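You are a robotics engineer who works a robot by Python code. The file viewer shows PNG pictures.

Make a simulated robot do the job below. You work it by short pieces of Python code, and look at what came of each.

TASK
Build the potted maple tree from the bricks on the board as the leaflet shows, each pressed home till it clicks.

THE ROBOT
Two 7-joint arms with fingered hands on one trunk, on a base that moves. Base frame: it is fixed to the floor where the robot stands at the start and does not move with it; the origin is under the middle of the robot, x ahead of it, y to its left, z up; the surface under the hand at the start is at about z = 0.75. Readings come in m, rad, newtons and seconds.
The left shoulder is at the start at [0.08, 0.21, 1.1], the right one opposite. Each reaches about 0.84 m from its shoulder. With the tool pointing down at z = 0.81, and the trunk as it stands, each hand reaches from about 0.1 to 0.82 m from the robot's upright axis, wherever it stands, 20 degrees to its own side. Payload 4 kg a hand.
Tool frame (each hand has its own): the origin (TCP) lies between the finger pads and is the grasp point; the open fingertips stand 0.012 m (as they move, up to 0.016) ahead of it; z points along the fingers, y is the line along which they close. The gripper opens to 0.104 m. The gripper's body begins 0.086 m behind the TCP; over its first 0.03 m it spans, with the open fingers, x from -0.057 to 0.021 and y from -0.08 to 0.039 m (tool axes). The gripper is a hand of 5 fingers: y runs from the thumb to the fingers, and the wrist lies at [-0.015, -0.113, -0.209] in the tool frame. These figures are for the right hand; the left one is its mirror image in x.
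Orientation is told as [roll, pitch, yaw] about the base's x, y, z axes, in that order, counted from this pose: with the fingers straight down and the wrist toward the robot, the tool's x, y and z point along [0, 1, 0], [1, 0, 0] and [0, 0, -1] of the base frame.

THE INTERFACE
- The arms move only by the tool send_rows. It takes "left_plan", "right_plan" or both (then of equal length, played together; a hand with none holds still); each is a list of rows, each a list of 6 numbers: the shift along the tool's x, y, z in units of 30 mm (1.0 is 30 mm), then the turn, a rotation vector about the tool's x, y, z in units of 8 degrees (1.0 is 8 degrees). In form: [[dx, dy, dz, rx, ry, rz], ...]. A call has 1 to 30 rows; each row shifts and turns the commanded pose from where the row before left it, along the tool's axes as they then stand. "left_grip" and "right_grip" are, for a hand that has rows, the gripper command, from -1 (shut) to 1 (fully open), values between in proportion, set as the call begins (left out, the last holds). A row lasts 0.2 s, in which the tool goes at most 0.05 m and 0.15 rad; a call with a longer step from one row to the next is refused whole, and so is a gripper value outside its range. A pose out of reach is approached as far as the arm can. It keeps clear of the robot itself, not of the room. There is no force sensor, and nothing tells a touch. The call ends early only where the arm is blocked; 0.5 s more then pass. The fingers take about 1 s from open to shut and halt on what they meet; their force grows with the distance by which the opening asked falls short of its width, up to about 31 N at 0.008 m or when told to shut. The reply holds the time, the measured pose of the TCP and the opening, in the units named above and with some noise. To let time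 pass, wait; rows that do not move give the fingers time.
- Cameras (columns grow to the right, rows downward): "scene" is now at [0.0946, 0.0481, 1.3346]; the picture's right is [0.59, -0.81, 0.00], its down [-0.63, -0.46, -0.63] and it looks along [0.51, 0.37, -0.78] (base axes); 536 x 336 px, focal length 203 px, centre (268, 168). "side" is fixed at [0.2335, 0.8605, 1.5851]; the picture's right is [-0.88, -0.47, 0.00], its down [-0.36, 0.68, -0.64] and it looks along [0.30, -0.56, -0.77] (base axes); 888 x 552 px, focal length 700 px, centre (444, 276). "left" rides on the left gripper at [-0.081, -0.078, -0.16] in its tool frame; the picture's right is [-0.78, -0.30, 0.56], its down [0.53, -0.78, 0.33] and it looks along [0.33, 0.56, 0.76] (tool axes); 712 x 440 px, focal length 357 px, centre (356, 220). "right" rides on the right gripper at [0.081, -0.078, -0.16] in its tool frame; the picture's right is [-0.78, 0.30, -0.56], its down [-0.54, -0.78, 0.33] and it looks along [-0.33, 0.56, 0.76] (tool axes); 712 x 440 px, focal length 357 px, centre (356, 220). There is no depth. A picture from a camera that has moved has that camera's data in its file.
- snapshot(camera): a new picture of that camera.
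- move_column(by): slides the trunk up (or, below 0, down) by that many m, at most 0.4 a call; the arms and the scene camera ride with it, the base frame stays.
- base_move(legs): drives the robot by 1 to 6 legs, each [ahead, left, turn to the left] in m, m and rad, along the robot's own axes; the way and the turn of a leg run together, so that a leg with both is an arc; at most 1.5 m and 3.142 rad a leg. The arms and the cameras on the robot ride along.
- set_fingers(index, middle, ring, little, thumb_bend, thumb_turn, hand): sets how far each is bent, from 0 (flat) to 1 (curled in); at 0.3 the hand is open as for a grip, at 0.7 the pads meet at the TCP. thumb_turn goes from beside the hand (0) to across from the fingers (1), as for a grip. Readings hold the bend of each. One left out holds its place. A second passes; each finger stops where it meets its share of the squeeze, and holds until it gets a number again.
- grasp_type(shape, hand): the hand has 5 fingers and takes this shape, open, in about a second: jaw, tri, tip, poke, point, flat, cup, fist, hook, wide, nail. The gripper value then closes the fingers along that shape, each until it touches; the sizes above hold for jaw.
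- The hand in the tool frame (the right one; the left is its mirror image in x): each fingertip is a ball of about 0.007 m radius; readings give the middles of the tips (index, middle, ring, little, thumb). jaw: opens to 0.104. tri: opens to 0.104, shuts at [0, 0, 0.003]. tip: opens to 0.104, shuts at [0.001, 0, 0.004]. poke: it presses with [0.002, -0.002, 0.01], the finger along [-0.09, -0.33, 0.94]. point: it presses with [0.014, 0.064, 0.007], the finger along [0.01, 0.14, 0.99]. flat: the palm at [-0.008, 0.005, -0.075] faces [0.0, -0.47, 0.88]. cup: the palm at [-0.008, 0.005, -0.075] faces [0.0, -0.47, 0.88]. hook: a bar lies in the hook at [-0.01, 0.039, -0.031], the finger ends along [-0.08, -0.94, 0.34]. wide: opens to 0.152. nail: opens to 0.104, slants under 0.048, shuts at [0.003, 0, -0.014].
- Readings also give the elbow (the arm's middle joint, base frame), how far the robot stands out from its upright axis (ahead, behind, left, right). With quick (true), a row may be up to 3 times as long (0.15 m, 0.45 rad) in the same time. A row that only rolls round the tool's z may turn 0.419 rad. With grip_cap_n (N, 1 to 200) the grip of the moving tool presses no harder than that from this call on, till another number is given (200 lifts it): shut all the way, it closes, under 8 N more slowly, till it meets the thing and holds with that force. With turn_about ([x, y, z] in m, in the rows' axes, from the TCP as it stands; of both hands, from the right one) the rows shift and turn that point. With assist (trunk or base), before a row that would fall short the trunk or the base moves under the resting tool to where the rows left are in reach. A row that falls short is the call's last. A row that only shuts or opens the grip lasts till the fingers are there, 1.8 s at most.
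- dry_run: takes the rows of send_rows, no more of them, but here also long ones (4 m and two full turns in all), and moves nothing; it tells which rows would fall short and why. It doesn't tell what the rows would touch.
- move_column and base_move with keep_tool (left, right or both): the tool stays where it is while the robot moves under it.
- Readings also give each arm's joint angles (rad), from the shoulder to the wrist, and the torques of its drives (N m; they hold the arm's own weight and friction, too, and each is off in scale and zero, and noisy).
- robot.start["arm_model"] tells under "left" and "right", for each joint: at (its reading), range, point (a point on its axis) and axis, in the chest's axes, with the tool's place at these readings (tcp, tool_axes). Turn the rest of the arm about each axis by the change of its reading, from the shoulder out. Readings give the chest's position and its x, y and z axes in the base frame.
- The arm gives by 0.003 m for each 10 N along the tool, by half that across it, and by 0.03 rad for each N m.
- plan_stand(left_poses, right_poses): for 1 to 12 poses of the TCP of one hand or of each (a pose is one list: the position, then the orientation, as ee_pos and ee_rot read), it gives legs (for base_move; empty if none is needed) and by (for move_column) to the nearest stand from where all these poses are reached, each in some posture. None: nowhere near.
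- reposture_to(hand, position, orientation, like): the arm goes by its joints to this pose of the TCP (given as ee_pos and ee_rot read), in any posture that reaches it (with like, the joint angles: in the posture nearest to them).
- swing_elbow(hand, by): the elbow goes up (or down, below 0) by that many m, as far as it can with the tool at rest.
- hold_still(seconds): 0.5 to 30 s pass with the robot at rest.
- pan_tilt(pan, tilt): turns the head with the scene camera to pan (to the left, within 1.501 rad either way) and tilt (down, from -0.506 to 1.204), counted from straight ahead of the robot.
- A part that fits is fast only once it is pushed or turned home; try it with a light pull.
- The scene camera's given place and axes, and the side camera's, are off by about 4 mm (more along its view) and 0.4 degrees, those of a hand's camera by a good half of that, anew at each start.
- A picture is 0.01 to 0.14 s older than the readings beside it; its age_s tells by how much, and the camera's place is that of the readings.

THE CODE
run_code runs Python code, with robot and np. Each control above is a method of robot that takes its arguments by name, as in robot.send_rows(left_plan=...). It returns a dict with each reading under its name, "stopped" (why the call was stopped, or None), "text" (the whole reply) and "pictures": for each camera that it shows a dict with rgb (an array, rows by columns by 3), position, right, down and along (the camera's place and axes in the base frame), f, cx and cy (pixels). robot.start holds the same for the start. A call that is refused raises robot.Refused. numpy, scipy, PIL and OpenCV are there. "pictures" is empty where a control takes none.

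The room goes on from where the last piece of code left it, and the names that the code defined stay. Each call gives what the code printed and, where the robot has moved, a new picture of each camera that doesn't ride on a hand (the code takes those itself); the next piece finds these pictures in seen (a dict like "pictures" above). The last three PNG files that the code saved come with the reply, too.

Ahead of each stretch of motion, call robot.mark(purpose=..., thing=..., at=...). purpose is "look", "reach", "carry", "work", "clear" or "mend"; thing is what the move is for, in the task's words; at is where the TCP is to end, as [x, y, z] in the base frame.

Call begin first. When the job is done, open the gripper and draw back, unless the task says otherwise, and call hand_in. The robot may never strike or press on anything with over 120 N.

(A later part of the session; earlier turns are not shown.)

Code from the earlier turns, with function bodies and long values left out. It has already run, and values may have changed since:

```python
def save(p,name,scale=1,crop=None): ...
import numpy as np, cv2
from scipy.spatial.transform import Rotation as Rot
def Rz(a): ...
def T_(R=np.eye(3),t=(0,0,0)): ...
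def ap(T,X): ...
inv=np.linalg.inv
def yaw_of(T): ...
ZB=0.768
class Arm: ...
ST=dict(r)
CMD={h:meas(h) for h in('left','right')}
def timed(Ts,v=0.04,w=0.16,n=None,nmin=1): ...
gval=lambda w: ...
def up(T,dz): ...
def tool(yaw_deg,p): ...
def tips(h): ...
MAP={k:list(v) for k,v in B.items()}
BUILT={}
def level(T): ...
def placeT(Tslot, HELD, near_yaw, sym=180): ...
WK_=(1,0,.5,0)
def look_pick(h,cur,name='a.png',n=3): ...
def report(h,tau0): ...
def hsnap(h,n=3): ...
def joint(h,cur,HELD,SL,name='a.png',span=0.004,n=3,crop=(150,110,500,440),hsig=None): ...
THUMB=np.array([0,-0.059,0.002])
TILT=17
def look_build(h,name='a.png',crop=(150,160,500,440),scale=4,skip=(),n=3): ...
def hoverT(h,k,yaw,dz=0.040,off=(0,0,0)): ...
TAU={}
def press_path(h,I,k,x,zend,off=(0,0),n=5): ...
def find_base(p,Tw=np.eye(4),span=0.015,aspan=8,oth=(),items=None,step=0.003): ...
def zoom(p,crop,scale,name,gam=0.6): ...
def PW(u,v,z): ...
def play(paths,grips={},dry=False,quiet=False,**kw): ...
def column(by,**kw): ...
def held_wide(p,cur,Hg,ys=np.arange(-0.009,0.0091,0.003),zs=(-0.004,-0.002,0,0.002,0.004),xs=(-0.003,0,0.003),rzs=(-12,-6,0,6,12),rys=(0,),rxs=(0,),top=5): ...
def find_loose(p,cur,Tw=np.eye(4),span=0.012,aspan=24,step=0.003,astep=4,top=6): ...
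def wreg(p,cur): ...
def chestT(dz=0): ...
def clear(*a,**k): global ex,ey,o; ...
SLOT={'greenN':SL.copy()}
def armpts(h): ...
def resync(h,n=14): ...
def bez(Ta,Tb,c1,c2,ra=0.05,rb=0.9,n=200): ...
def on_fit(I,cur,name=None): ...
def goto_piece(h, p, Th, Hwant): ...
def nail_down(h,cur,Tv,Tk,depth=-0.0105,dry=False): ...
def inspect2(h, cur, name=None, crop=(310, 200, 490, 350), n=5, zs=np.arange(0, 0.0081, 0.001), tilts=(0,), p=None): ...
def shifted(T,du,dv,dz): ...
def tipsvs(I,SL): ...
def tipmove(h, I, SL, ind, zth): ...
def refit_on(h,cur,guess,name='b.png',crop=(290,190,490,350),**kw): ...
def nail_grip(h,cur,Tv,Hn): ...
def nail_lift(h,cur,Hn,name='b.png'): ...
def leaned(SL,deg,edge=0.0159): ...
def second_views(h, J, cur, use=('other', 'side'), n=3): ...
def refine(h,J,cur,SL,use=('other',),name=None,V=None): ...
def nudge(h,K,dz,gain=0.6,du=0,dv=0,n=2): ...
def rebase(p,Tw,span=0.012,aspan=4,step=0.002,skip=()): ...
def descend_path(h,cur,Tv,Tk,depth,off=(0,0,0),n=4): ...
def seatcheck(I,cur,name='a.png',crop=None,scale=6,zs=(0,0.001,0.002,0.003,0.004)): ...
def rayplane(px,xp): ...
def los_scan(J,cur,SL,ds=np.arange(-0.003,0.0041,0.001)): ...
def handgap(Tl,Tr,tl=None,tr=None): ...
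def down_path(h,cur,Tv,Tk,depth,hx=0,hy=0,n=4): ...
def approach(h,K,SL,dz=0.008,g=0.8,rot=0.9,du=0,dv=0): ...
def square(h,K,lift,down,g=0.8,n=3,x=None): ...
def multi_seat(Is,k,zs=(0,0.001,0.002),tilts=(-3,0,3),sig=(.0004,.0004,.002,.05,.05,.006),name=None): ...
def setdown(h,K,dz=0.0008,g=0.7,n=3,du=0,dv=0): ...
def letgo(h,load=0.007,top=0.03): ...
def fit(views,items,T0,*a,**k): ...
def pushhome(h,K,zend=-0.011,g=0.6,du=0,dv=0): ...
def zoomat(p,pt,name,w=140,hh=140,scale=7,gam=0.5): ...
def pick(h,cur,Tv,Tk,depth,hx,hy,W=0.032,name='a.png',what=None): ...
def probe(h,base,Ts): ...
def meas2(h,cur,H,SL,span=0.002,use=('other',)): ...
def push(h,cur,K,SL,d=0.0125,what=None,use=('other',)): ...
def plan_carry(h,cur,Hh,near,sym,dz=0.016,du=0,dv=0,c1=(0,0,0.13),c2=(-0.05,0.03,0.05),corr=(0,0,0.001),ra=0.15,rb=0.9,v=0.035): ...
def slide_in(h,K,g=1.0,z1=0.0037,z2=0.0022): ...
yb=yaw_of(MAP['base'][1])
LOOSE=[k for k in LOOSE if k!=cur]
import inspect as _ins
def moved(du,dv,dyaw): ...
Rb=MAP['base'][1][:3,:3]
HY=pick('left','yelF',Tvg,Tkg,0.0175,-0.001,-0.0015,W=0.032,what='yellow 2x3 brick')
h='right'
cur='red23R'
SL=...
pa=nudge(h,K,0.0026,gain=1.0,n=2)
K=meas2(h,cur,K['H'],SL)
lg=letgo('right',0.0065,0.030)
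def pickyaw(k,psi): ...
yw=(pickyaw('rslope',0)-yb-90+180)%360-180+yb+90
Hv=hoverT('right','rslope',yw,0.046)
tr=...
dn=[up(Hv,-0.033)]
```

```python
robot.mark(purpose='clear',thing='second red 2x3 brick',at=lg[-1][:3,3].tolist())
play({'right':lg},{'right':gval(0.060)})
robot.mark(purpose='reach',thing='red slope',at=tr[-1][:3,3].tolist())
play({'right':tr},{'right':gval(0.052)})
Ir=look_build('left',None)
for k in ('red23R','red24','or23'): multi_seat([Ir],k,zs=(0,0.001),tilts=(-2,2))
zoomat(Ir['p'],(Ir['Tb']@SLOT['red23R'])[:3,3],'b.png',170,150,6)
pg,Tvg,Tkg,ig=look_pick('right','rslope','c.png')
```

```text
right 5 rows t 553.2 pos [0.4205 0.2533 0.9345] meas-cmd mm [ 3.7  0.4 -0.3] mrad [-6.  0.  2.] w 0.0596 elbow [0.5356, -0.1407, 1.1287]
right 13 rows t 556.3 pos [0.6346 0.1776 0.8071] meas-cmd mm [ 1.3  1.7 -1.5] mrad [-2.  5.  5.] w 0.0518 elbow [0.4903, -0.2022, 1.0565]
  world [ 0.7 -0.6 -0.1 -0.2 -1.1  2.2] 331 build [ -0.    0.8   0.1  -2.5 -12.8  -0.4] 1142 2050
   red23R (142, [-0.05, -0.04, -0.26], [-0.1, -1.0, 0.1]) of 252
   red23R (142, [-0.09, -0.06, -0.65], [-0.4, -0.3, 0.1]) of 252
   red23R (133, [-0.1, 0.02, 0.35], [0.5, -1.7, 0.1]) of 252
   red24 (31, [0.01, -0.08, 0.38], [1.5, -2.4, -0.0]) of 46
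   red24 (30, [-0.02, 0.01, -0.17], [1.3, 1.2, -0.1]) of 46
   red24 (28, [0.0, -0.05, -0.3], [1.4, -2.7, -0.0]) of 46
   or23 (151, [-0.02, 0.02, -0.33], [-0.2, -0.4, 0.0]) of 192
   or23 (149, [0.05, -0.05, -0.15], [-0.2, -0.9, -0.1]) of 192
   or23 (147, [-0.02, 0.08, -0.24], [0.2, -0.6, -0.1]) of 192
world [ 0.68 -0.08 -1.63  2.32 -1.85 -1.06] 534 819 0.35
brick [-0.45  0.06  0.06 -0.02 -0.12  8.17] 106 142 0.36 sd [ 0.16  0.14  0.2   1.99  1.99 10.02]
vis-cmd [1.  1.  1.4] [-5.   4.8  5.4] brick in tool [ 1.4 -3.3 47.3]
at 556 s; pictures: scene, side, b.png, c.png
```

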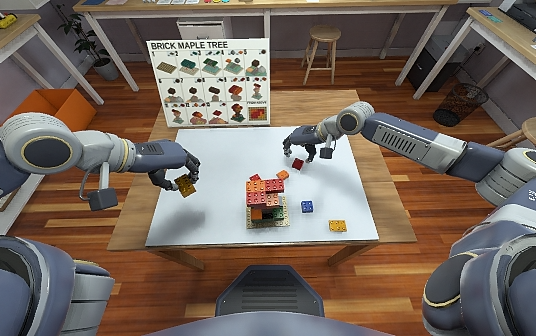

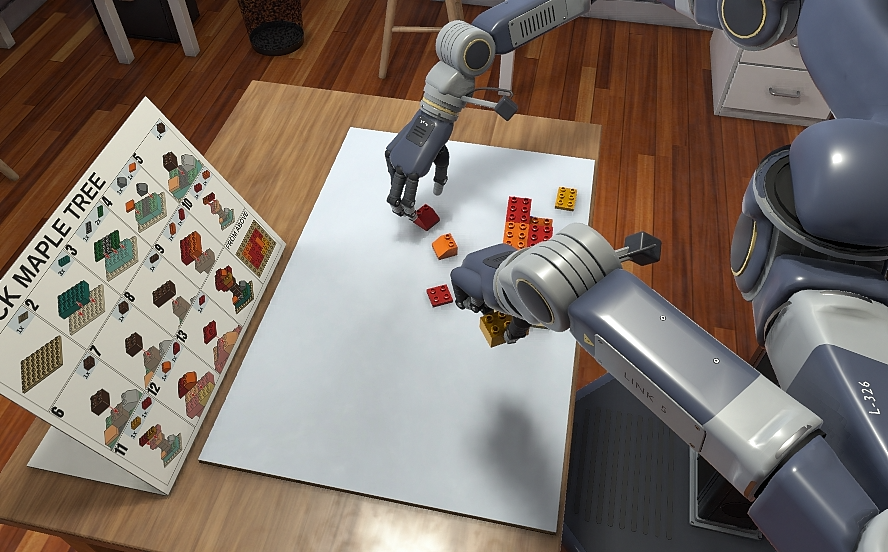

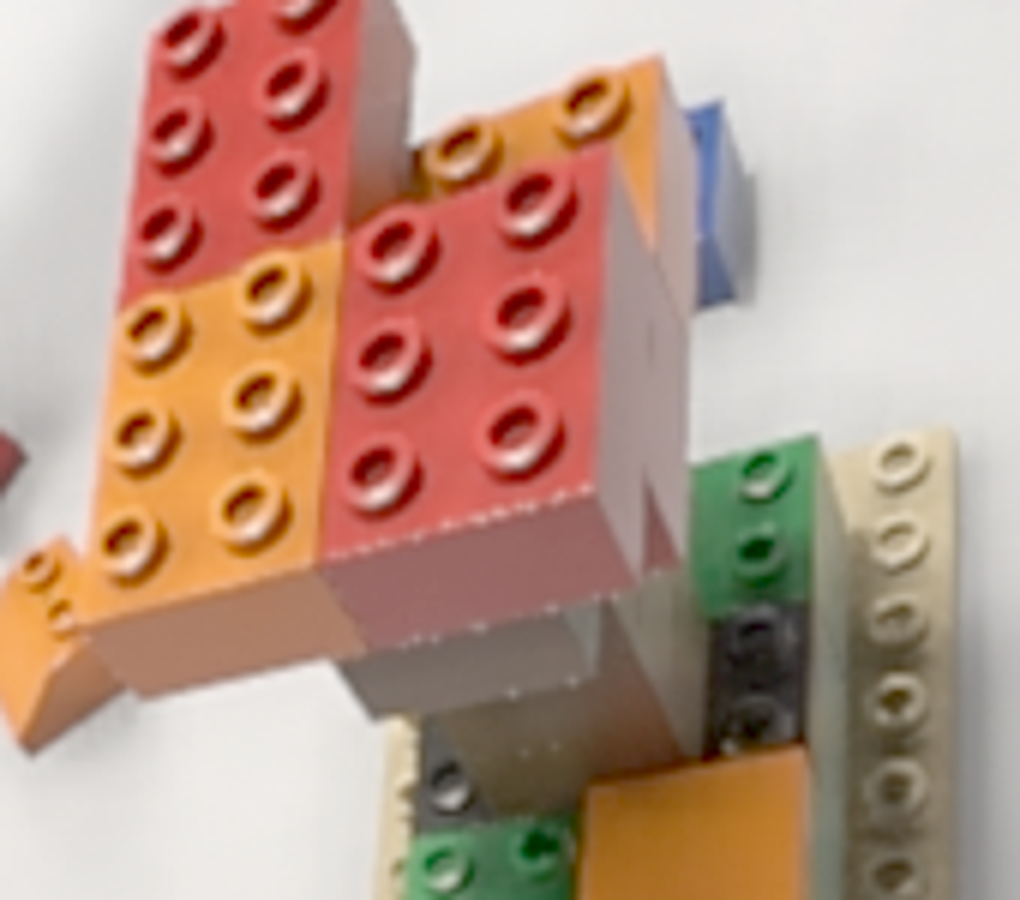

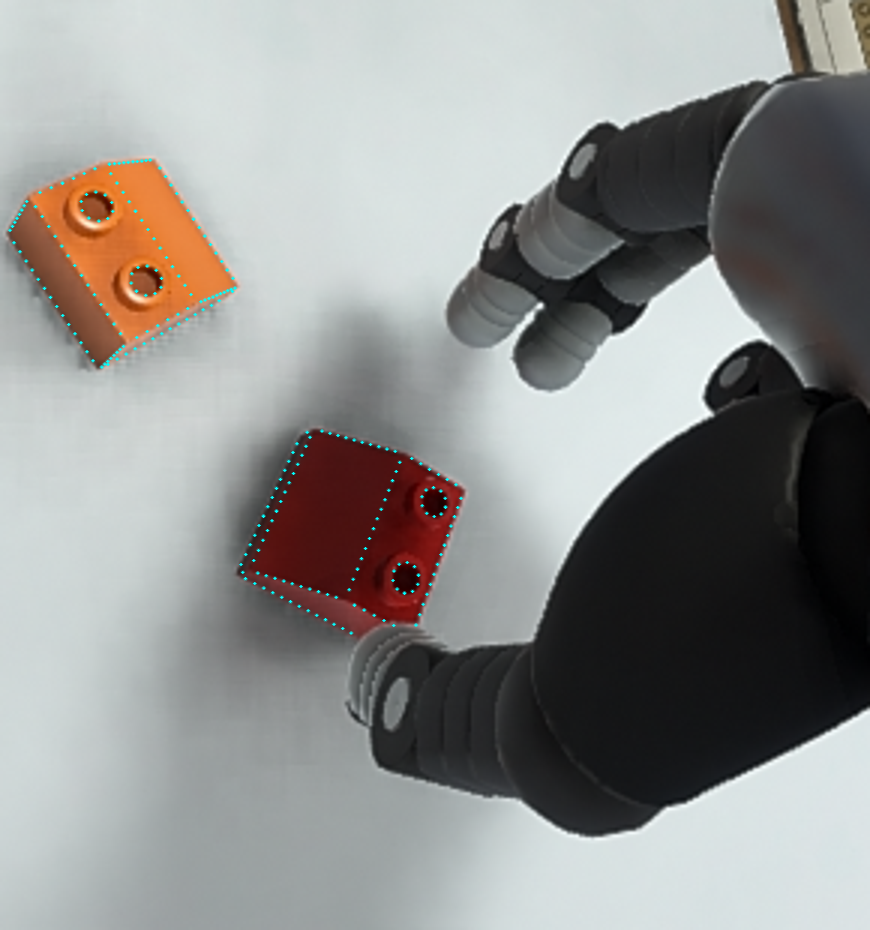

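```python
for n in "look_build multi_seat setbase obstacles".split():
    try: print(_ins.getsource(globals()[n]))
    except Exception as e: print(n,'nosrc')
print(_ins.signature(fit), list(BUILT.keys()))
pl=hsnap('left',5);pr=hsnap('right',5)
save(pl,'l.png',2);save(pr,'r.png',2)
```

```text
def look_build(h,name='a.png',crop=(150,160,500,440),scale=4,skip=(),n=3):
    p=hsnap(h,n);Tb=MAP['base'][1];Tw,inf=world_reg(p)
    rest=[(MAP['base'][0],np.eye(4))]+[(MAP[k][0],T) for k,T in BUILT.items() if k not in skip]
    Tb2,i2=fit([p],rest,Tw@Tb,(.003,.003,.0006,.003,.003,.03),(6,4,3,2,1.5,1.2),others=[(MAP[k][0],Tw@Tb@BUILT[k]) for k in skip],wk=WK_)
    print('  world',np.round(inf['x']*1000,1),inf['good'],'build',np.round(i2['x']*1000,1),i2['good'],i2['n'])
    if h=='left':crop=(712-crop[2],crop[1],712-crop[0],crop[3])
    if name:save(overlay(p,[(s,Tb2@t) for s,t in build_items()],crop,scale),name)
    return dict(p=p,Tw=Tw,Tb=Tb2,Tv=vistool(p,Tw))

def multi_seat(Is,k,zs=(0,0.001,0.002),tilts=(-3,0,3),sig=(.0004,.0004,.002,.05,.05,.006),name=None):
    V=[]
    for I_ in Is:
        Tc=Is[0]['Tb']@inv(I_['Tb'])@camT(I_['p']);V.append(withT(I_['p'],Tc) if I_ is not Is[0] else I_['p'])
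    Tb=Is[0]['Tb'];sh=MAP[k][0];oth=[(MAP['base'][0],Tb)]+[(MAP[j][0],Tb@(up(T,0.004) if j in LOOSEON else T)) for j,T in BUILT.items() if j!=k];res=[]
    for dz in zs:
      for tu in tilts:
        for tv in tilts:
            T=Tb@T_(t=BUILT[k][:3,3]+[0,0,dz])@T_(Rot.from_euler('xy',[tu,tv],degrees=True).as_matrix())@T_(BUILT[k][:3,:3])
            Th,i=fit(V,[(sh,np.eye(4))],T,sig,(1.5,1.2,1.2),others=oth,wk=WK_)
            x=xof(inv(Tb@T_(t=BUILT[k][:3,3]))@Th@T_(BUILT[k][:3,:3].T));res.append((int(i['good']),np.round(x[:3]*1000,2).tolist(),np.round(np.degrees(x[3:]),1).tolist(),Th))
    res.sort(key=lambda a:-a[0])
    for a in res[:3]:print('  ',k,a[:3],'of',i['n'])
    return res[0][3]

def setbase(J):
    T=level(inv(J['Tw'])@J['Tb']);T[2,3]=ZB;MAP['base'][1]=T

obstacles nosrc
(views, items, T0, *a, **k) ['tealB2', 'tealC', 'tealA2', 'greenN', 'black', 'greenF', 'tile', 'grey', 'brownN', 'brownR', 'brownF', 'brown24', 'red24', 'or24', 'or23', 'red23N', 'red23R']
at 556 s; pictures: l.png, r.png
```

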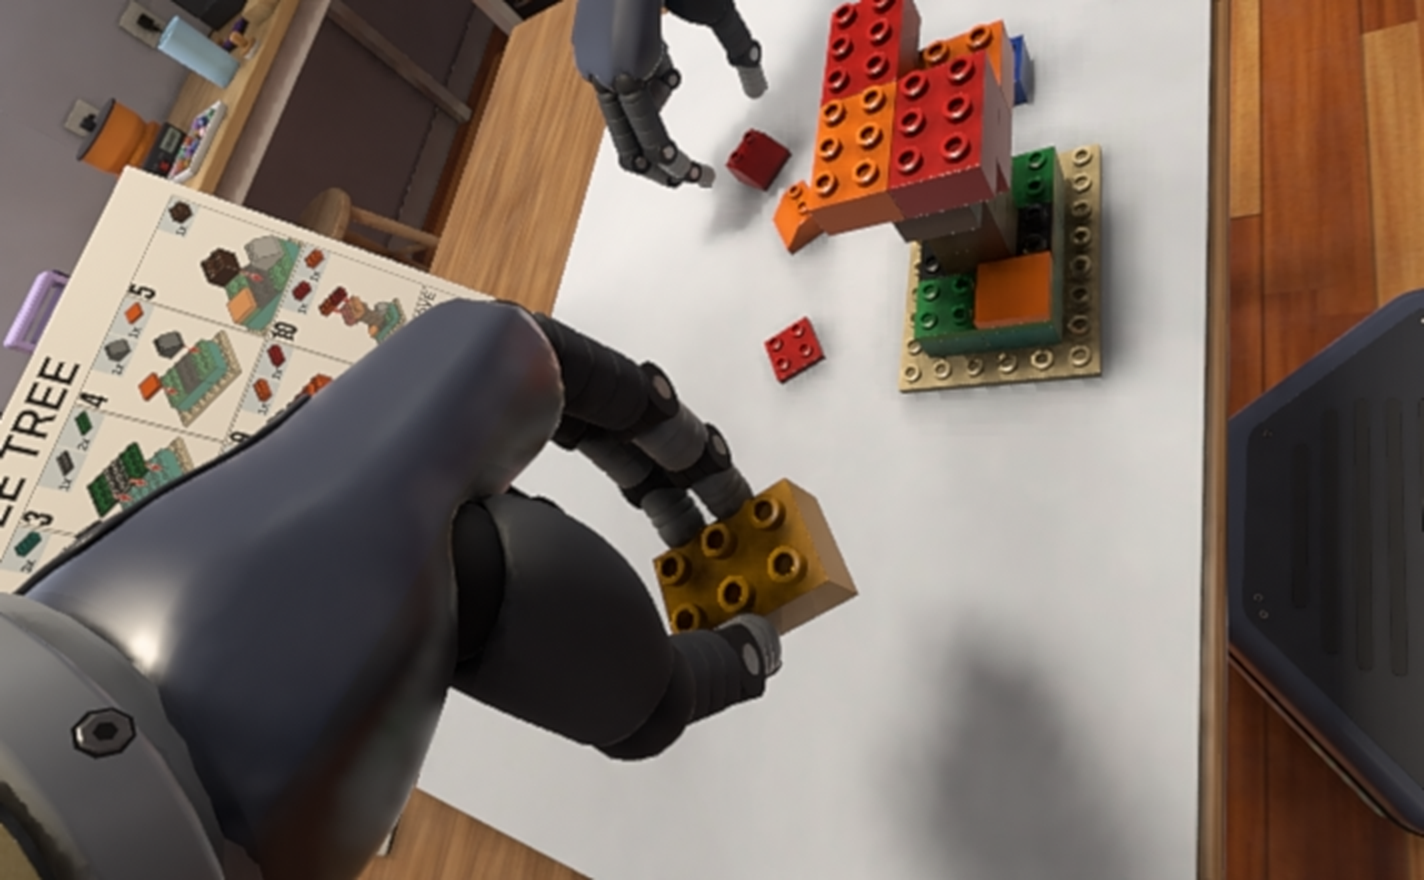

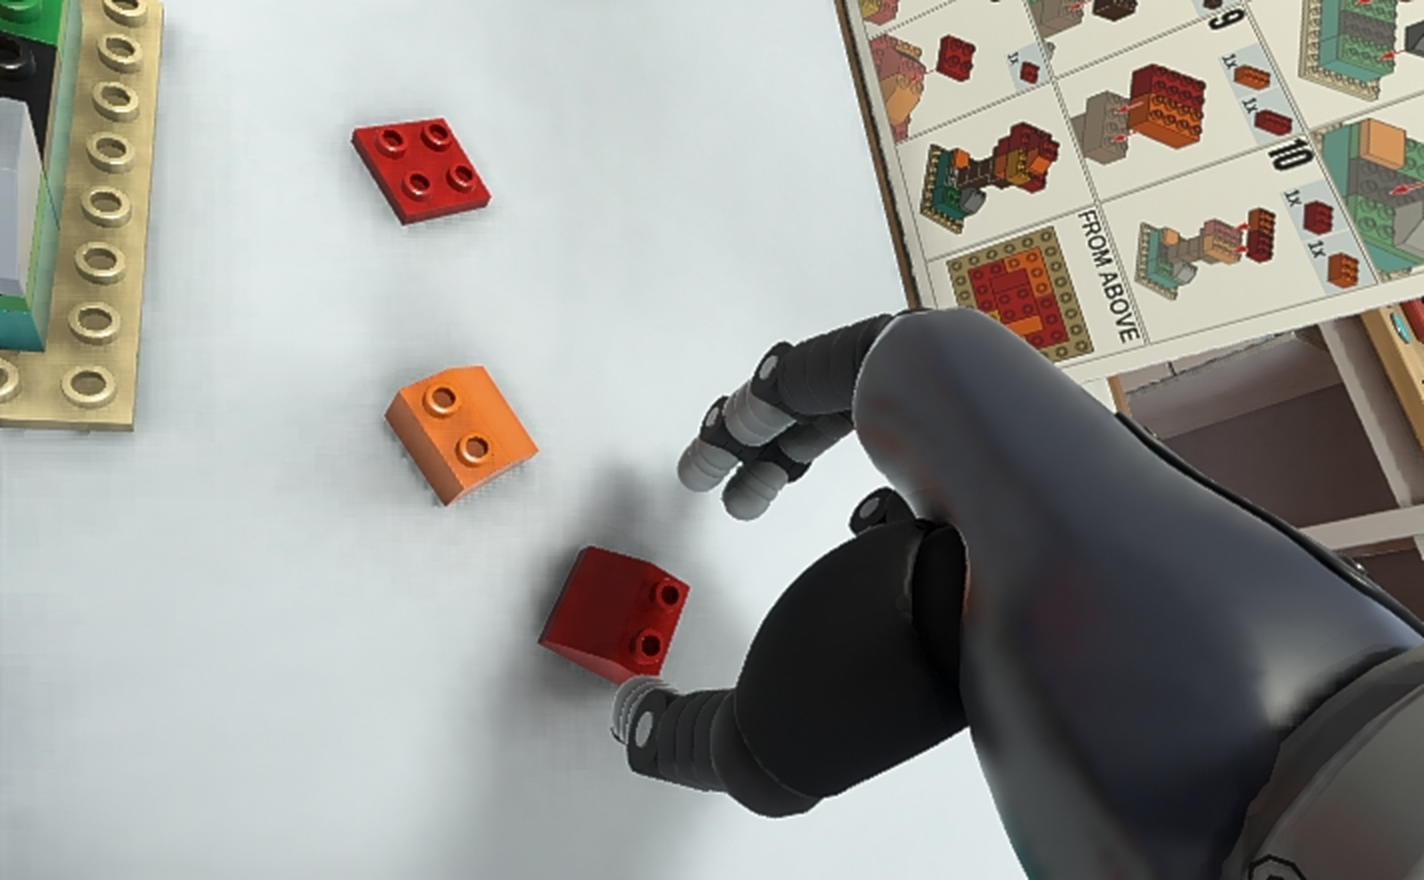

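```python
GA=['tealB2','tealC','tealA2','greenN','black','greenF','tile','grey']
def groupfit(p,Tb,names,base=False,sig=(.002,.002,.001,.02,.02,.01),piv=None,absent=()):
    items=([(MAP['base'][0],np.eye(4))] if base else [])+[(MAP[k][0],BUILT[k]) for k in names]
    oth=([] if base else [(MAP['base'][0],Tb)])+[(MAP[k][0],Tb@T) for k,T in BUILT.items() if k not in names and k not in absent]
    kw={} if piv is None else dict(pivot=ap(Tb,piv))
    T,i=fit([p],items,Tb,sig,(4,3,2,1.5,1.2),others=oth,wk=WK_,**kw)
    return T,i
def groups(p,Tb0,G,absent=()):
    TA,i=groupfit(p,Tb0,GA,True,(.003,.003,.001,.004,.004,.03),absent=absent);print('A',i['good'],i['n'],round(i['rms'],2))
    for g in G:
        c=np.mean([BUILT[k][:3,3] for k in g],axis=0)+[0,0,0.01]
        T,i=groupfit(p,TA,g,piv=c,absent=absent);D=inv(TA)@T
        print(g,'shift',np.round((ap(D,c)-c)*1000,2),'rot',np.round(np.degrees(Rot.from_matrix(D[:3,:3]).as_rotvec()),2),i['good'],i['n'],round(i['rms'],2))
    return TA
G=[['brownN','brownR','brownF'],['brown24'],['red24','or23','red23R'],['or24','red23N']]
TA=groups(pl,Ir['Tw']@MAP['base'][1],G)
from PIL import Image
A=K['V'][0]['rgb'].astype(float);B=pl['rgb'].astype(float)
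cr=(390,0,560,200)
def cz(I,s=5,g=0.5): return np.array(Image.fromarray((255*(np.clip(I[cr[1]:cr[3],cr[0]:cr[2]],0,255)/255)**g).astype('uint8')).resize(((cr[2]-cr[0])*s,(cr[3]-cr[1])*s),Image.BICUBIC))
Image.fromarray(np.hstack([cz(A),cz(B)])).save('a.png')
d=np.clip(128+4*(B-A).mean(2),0,255);Image.fromarray(cz(np.dstack([d]*3),5,1.0)).save('b.png')
```

```text
A 708 1168 0.3
['brownN', 'brownR', 'brownF'] shift [-0.12  0.01  0.19] rot [-0.07 -0.02 -0.11] 55 97 0.27
['brown24'] shift [-2.38 -1.03  1.1 ] rot [-0.09  0.12 -0.05] 35 51 0.25
['red24', 'or23', 'red23R'] shift [-3.45 -0.51  0.45] rot [0.   0.12 0.03] 298 506 0.34
['or24', 'red23N'] shift [-1.87  0.12  0.68] rot [0.09 0.14 0.22] 147 253 0.32
at 556 s; pictures: a.png, b.png
```

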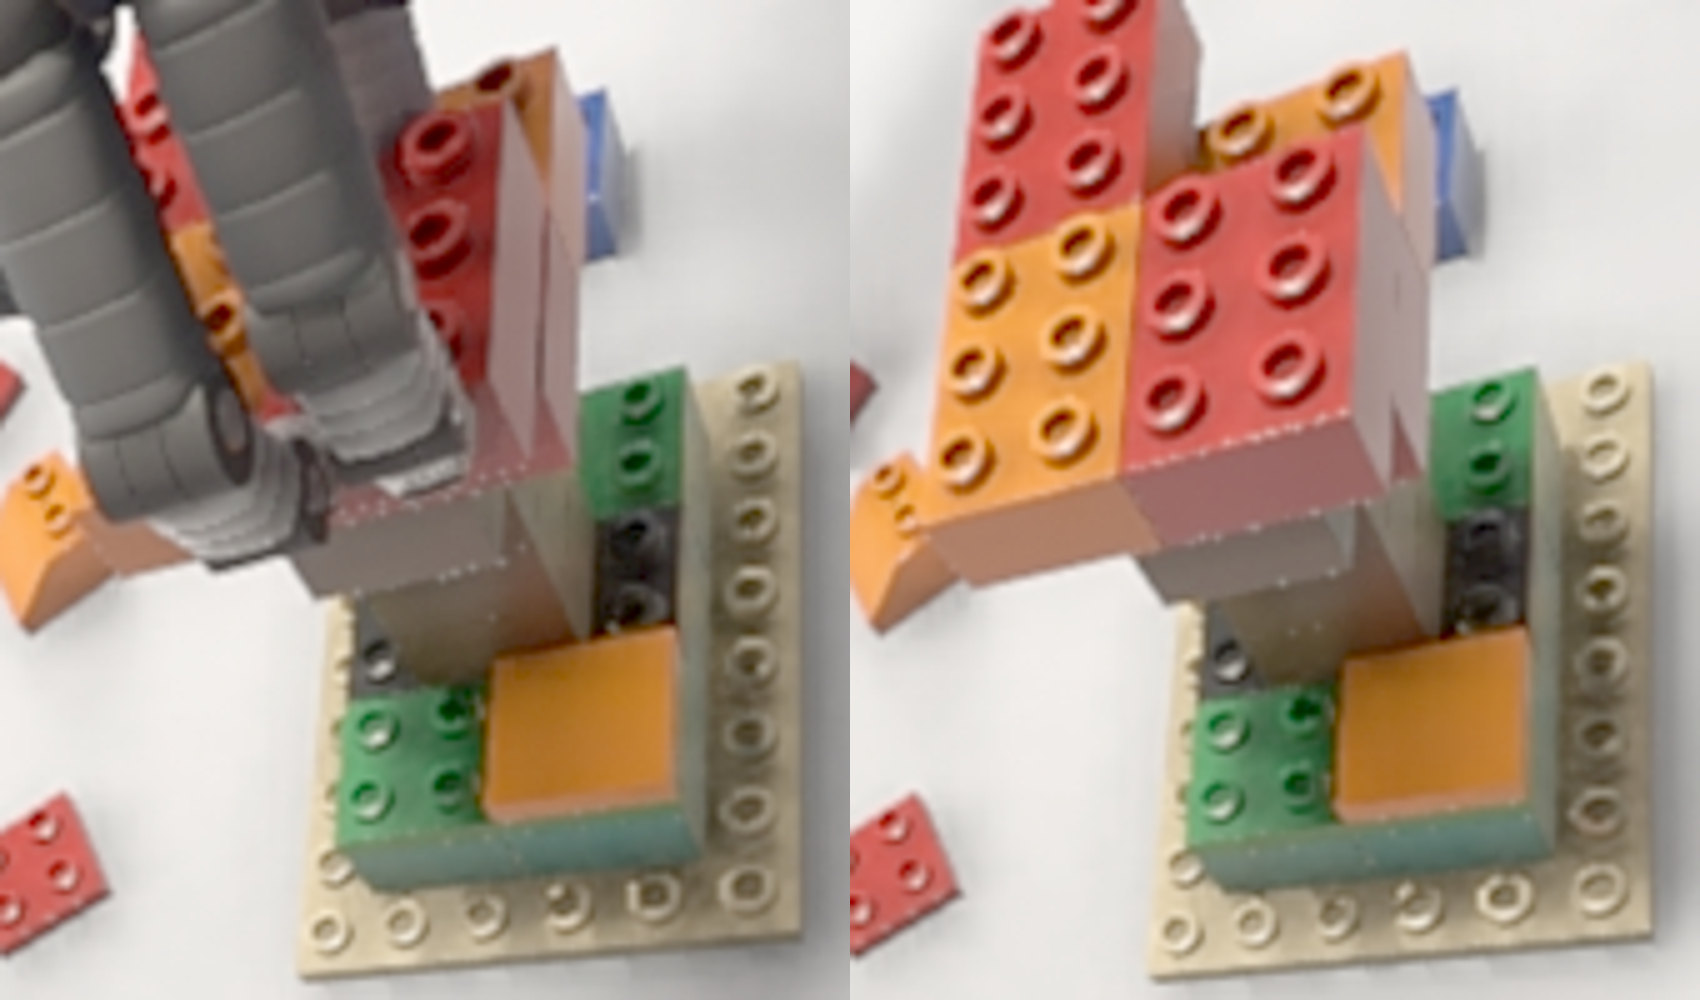

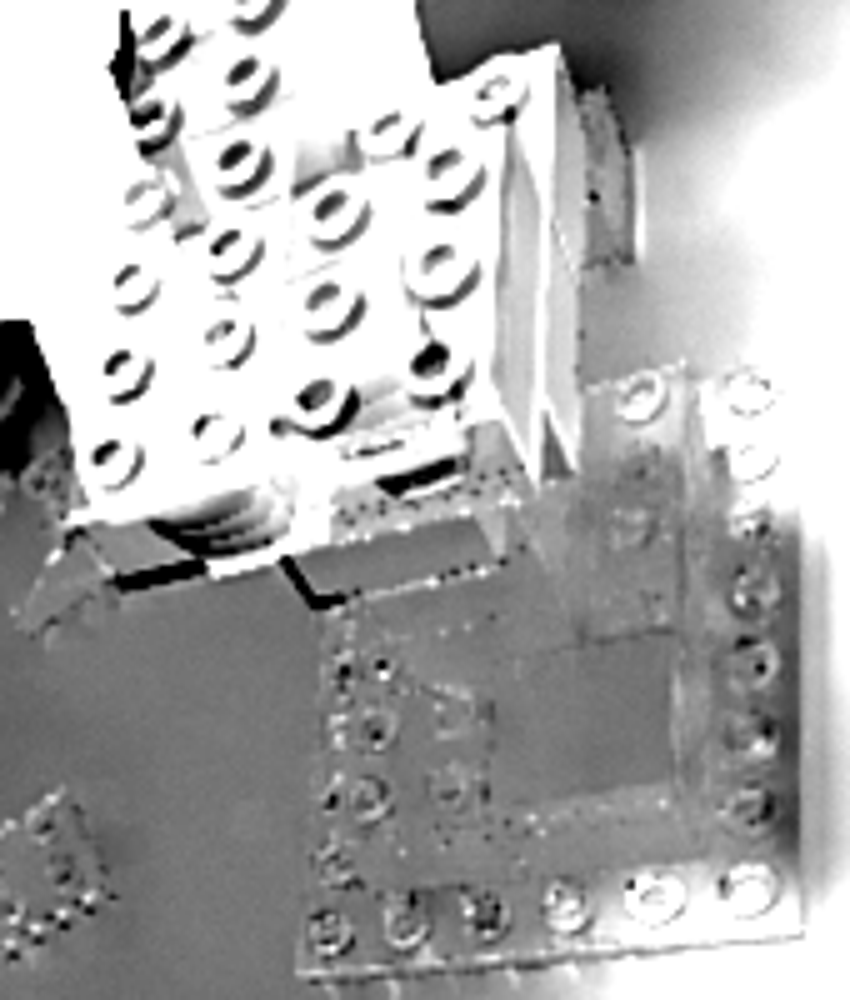

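```python
robot.mark(purpose='reach',thing='red slope',at=np.r_[Tkg[:2,3],ZB+0.0135].tolist())
HS=pick('right','rslope',Tvg,Tkg,0.0130,0.004,-0.0015,W=0.032,what='red slope')
```

```text
[(30.6, 'oslope', 3.0), (73.5, 'red23N', 3.0), (94.6, 'or24', 3.0), (105.8, 'brown24', 3.0)]
right 4 rows t 557.5 pos [0.6375 0.173  0.7734] meas-cmd mm [ 2.4 -0.2 -0.9] mrad [-5.  1.  2.] w 0.0518 elbow [0.4876, -0.2005, 1.0358]
right 2 rows t 559.0 pos [0.6376 0.1729 0.7736] meas-cmd mm [ 2.5 -0.3 -0.7] mrad [-5.  1.  2.] w 0.0266 elbow [0.4876, -0.2005, 1.0358]
 w 0.0266 tips [[8.0, 19.6, 3.3], [-9.3, 20.9, 4.0], [0.2, -21.7, 2.9]] F tool [-0.2  0.3  0.4]
 in tool [ 5.2 -0.9 10.4] over board 1.5 tilt [0.6 0.2] 97 131 tcp over board 11.9
right 4 rows t 560.5 pos [0.6382 0.1728 0.7912] meas-cmd mm [ 3.1 -0.4 -1.1] mrad [-5.  1.  2.] w 0.0231 elbow [0.4882, -0.2069, 1.0485]
 w 0.0231 tips [[9.0, 20.5, 3.6], [-9.3, 20.9, 4.0], [-0.5, -21.7, 3.3]] F tool [-0.3  1.4  2.2]
 in tool [ 5.5 -1.1  9.8] over board 20.5 tilt [0.2 0.8] 100 133 tcp over board 30.3
at 561 s; pictures: scene, side, a.png
```

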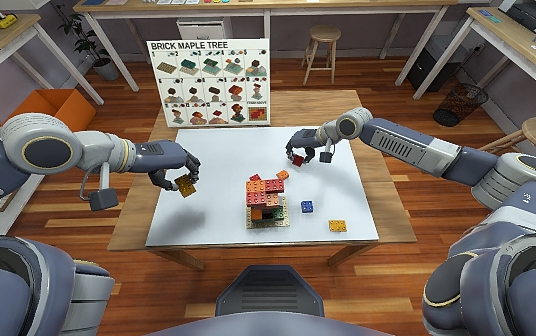

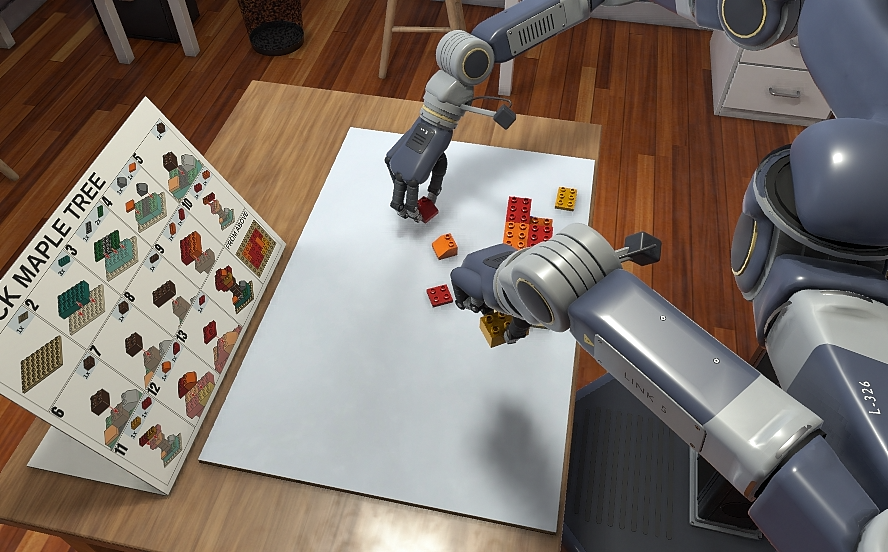

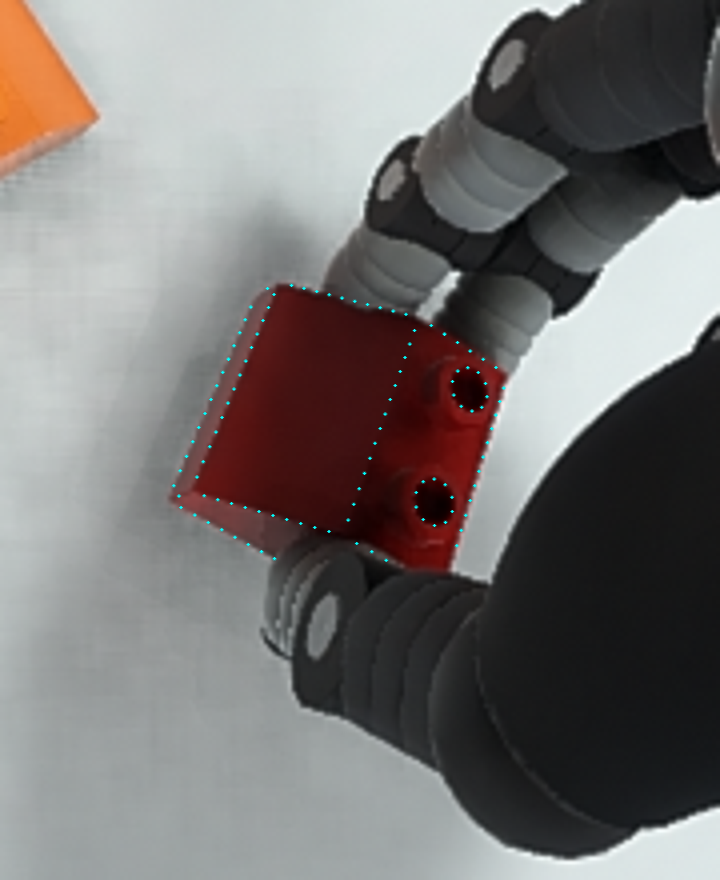

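```python
LOOSE.remove('rslope')
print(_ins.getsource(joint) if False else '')
Tb_=level(inv(Ir['Tw'])@TA);Tb_[2,3]=ZB;print('base moved',np.round((Tb_[:3,3]-MAP['base'][1][:3,3])*1000,2),round(yaw_of(Tb_)-yaw_of(MAP['base'][1]),2));MAP['base'][1]=Tb_;Rb=Tb_[:3,:3];yb=yaw_of(Tb_)
h='left';cur='yelF'
Tt,a=placeT(MAP['base'][1]@SLOT[cur],HY,yb+90,180);SLOT[cur]=SLOT[cur]@T_(Rz(np.radians(a)));SF=SLOT[cur].copy()
def tilted(SF,deg,bias=0.0007):
    pv=SF[:3,3]+[0,-0.0128,0]
    return T_(t=pv+[0,bias,0.0044])@T_(Rot.from_euler('x',deg,degrees=True).as_matrix())@T_(t=-pv)@SF
SL=tilted(SF,20)
G=MAP['base'][1]@T_(t=(0.004,-0.003,0.030))@SL@inv(HY);G[:3,3]-=np.array([0,0,0.001])
pal=timed(bez(CMD[h],G,CMD[h][:3,3]+Rb@np.array([0.05,-0.01,0.03]),G[:3,3]+Rb@np.array([-0.03,-0.005,0.035]),0.05,0.85),v=0.035)
WR=tool(yb+90+58,PW(0.20,0.035,0.155))
par=timed(bez(CMD['right'],WR,CMD['right'][:3,3]+[0,0,0.06],WR[:3,3]+Rb@np.array([0.0,0.04,-0.02])),n=len(pal))
print(len(pal),handgap(pal,par),clear('left',pal,held=(MAP['yelF'][0],HY),tp=tips('left')),clear('right',par,held=(MAP['rslope'][0],HS),tp=tips('right')))
GF=MAP['base'][1]@SL@inv(HY);print(clear('left',[GF],tp=tips('left')),handgap([GF],[WR]))
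play({'left':pal+[GF],'right':par+[WR]},dry=True)
```

```text
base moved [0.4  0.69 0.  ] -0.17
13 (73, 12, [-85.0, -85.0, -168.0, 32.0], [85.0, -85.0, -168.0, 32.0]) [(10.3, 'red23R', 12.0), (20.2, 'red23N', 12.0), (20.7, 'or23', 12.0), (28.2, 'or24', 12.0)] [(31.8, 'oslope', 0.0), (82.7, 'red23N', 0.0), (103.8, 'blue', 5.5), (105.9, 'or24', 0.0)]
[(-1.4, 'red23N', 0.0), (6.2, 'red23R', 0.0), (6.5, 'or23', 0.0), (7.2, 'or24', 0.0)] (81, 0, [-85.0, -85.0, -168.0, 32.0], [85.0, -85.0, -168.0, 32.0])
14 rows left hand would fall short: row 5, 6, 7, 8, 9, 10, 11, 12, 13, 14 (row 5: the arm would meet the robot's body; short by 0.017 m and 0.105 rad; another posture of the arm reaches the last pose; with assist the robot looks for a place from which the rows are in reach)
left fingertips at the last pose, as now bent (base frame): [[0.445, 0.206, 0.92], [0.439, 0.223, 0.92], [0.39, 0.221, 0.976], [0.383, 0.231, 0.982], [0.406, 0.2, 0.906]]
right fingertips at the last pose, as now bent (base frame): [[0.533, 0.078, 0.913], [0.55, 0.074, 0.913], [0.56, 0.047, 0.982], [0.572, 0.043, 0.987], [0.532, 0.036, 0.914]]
at 561 s; pictures: scene, side
```

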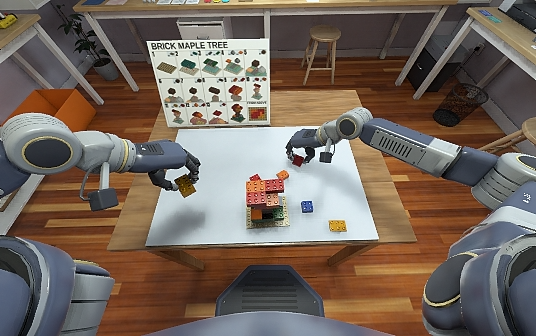

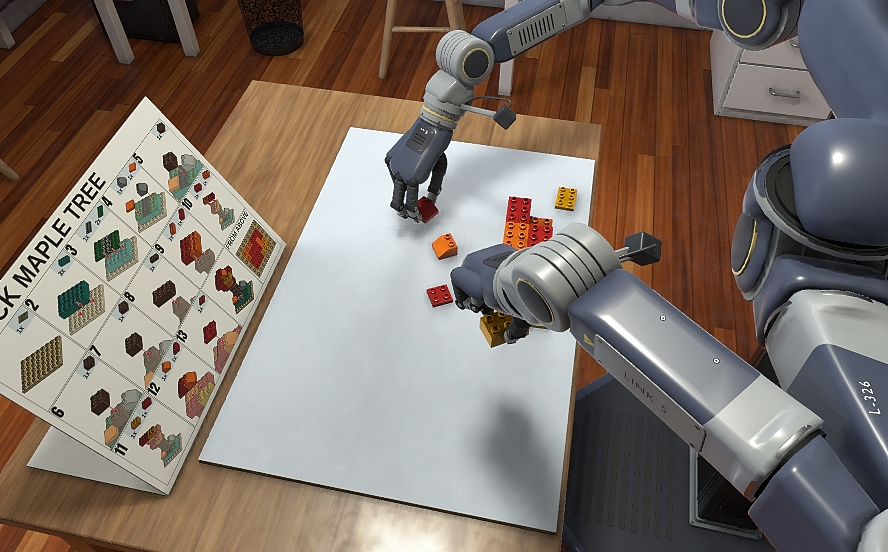

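```python
print('TILT',TILT,THUMB,ST.get('left_joints') , [k for k in ST.keys()])
def tryp(Ts,hh='left'):
    rows=[];T=CMD[hh]
    r=play({hh:Ts},dry=True)
for deg in (0,10,20):
    G0=MAP['base'][1]@T_(t=(0.004,-0.003,0.030))@tilted(SF,0)@inv(HY)
    p1=timed(bez(CMD[h],G0,CMD[h][:3,3]+Rb@np.array([0.05,0.02,0.03]),G0[:3,3]+Rb@np.array([-0.03,0.01,0.035]),0.05,0.85),v=0.035)
    p2=[MAP['base'][1]@T_(t=(0.004,-0.003,0.030))@tilted(SF,d)@inv(HY) for d in np.linspace(0,deg,5)[1:]]
    print(deg);tryp(p1+p2+[up(p2[-1],-0.03)])
```

```text
TILT 17 [ 0.    -0.059  0.002] None ['stopped', 'text', 'clock', 'left_ee_pos', 'left_ee_rot', 'left_gripper_width', 'left_shape', 'left_bend', 'left_fingertips', 'left_joint angles', 'left_joint torques', 'left_elbow', 'right_ee_pos', 'right_ee_rot', 'right_gripper_width', 'right_shape', 'right_bend', 'right_fingertips', 'right_joint angles', 'right_joint torques', 'right_elbow', 'trunk travel left (down, up)', 'robot x, y, heading', 'stands out', 'chest position', 'chest axes', 'head pan, tilt', 'pictures', "right joints allow a turn about the tool's z of", "left joints allow a turn about the tool's z of", 'left hand out of reach, approached as far as the arm can', 'right hand out of reach, approached as far as the arm can']
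0
18 rows every row is in reach
left fingertips at the last pose, as now bent (base frame): [[0.45, 0.203, 0.91], [0.443, 0.22, 0.91], [0.415, 0.226, 0.979], [0.41, 0.236, 0.985], [0.408, 0.197, 0.91]]
10
18 rows every row is in reach
left fingertips at the last pose, as now bent (base frame): [[0.447, 0.202, 0.915], [0.441, 0.219, 0.916], [0.402, 0.221, 0.979], [0.395, 0.231, 0.985], [0.406, 0.196, 0.909]]
20
18 rows every row is in reach
left fingertips at the last pose, as now bent (base frame): [[0.443, 0.201, 0.92], [0.437, 0.218, 0.92], [0.388, 0.216, 0.976], [0.381, 0.226, 0.982], [0.404, 0.196, 0.906]]
at 561 s; pictures: scene, side
```

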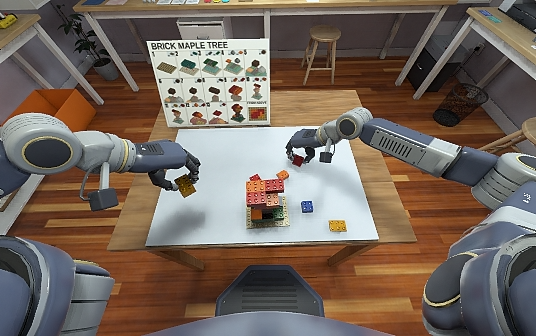

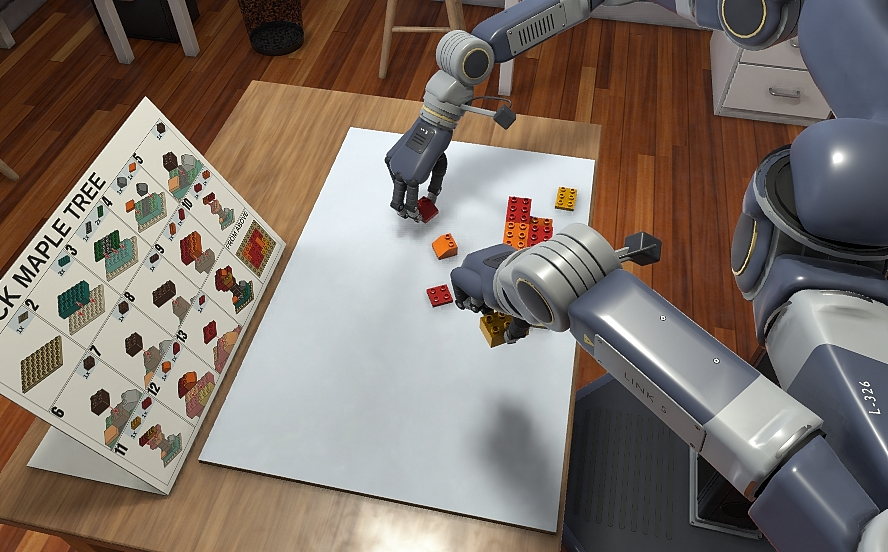

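```python
OFF=T_(t=(0.004,-0.003,0.030))
G0=MAP['base'][1]@OFF@tilted(SF,0)@inv(HY)
B0=bez(CMD[h],G0,CMD[h][:3,3]+Rb@np.array([0.05,0.02,0.03]),G0[:3,3]+Rb@np.array([-0.03,0.01,0.03]),0.03,0.75)
B1=[]
for t,T in zip(np.linspace(0,1,len(B0)),B0):
    a=np.clip((t-0.5)/0.5,0,1);a=a*a*(3-2*a)
    B1.append(T@inv(G0)@MAP['base'][1]@OFF@tilted(SF,20*a)@inv(HY))
pal=timed(B1,v=0.035,w=0.14)
par=timed(bez(CMD['right'],WR,CMD['right'][:3,3]+[0,0,0.06],WR[:3,3]+Rb@np.array([0.0,0.04,-0.02])),n=len(pal))
print(len(pal),handgap(pal,par),clear('left',pal,held=(MAP['yelF'][0],HY),tp=tips('left')))
play({'left':pal+[GF],'right':par+[WR]},dry=True)
```

```text
15 (73, 14, [-85.0, -85.0, -168.0, 32.0], [85.0, -85.0, -168.0, 32.0]) [(11.2, 'red23R', 14.0), (21.2, 'red23N', 14.0), (21.7, 'or23', 14.0), (29.2, 'or24', 14.0)]
16 rows every row is in reach
left fingertips at the last pose, as now bent (base frame): [[0.445, 0.206, 0.92], [0.439, 0.223, 0.92], [0.39, 0.221, 0.976], [0.383, 0.231, 0.982], [0.406, 0.2, 0.906]]
right fingertips at the last pose, as now bent (base frame): [[0.533, 0.078, 0.913], [0.55, 0.074, 0.913], [0.56, 0.047, 0.982], [0.572, 0.044, 0.987], [0.532, 0.036, 0.914]]
at 561 s; pictures: scene, side
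```

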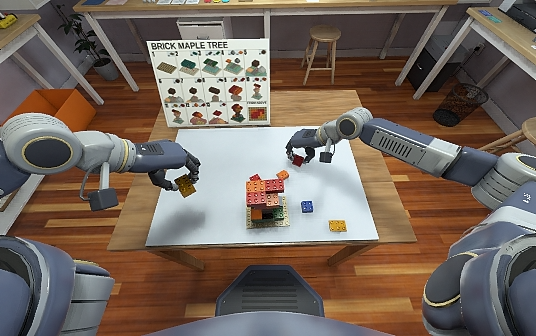

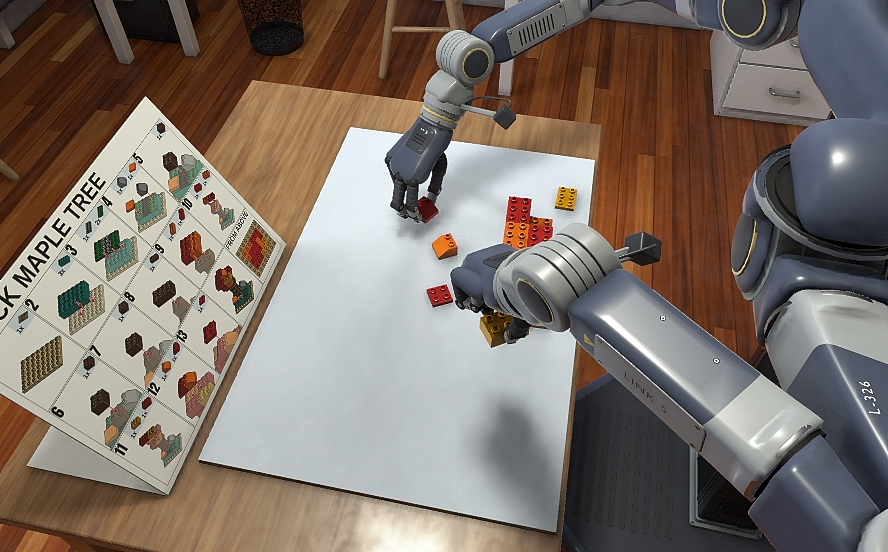

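```python
robot.mark(purpose='carry',thing='yellow 2x3 brick',at=pal[-1][:3,3].tolist())
play({'left':pal,'right':par})
pl=hsnap('left',5);pr=hsnap('right',6)
save(pl,'l.png',2)
zoomat(pr,PW(0.016,0,0.075),'r.png',190,190,6,0.45)
```

```text
left 15 rows t 565.2 pos [0.4234 0.2018 0.947 ] meas-cmd mm [ 1.2 -0.2  0.5] mrad [7. 6. 2.] w 0.0231 elbow [0.428, 0.3477, 1.2439]
right 15 rows t 565.2 pos [0.5364 0.0568 0.9161] meas-cmd mm [ 0.9  0.3 -1.6] mrad [-0.  3. -1.] w 0.0234 elbow [0.3706, -0.3147, 1.1133]
at 565 s; pictures: scene, side, l.png, r.png
```

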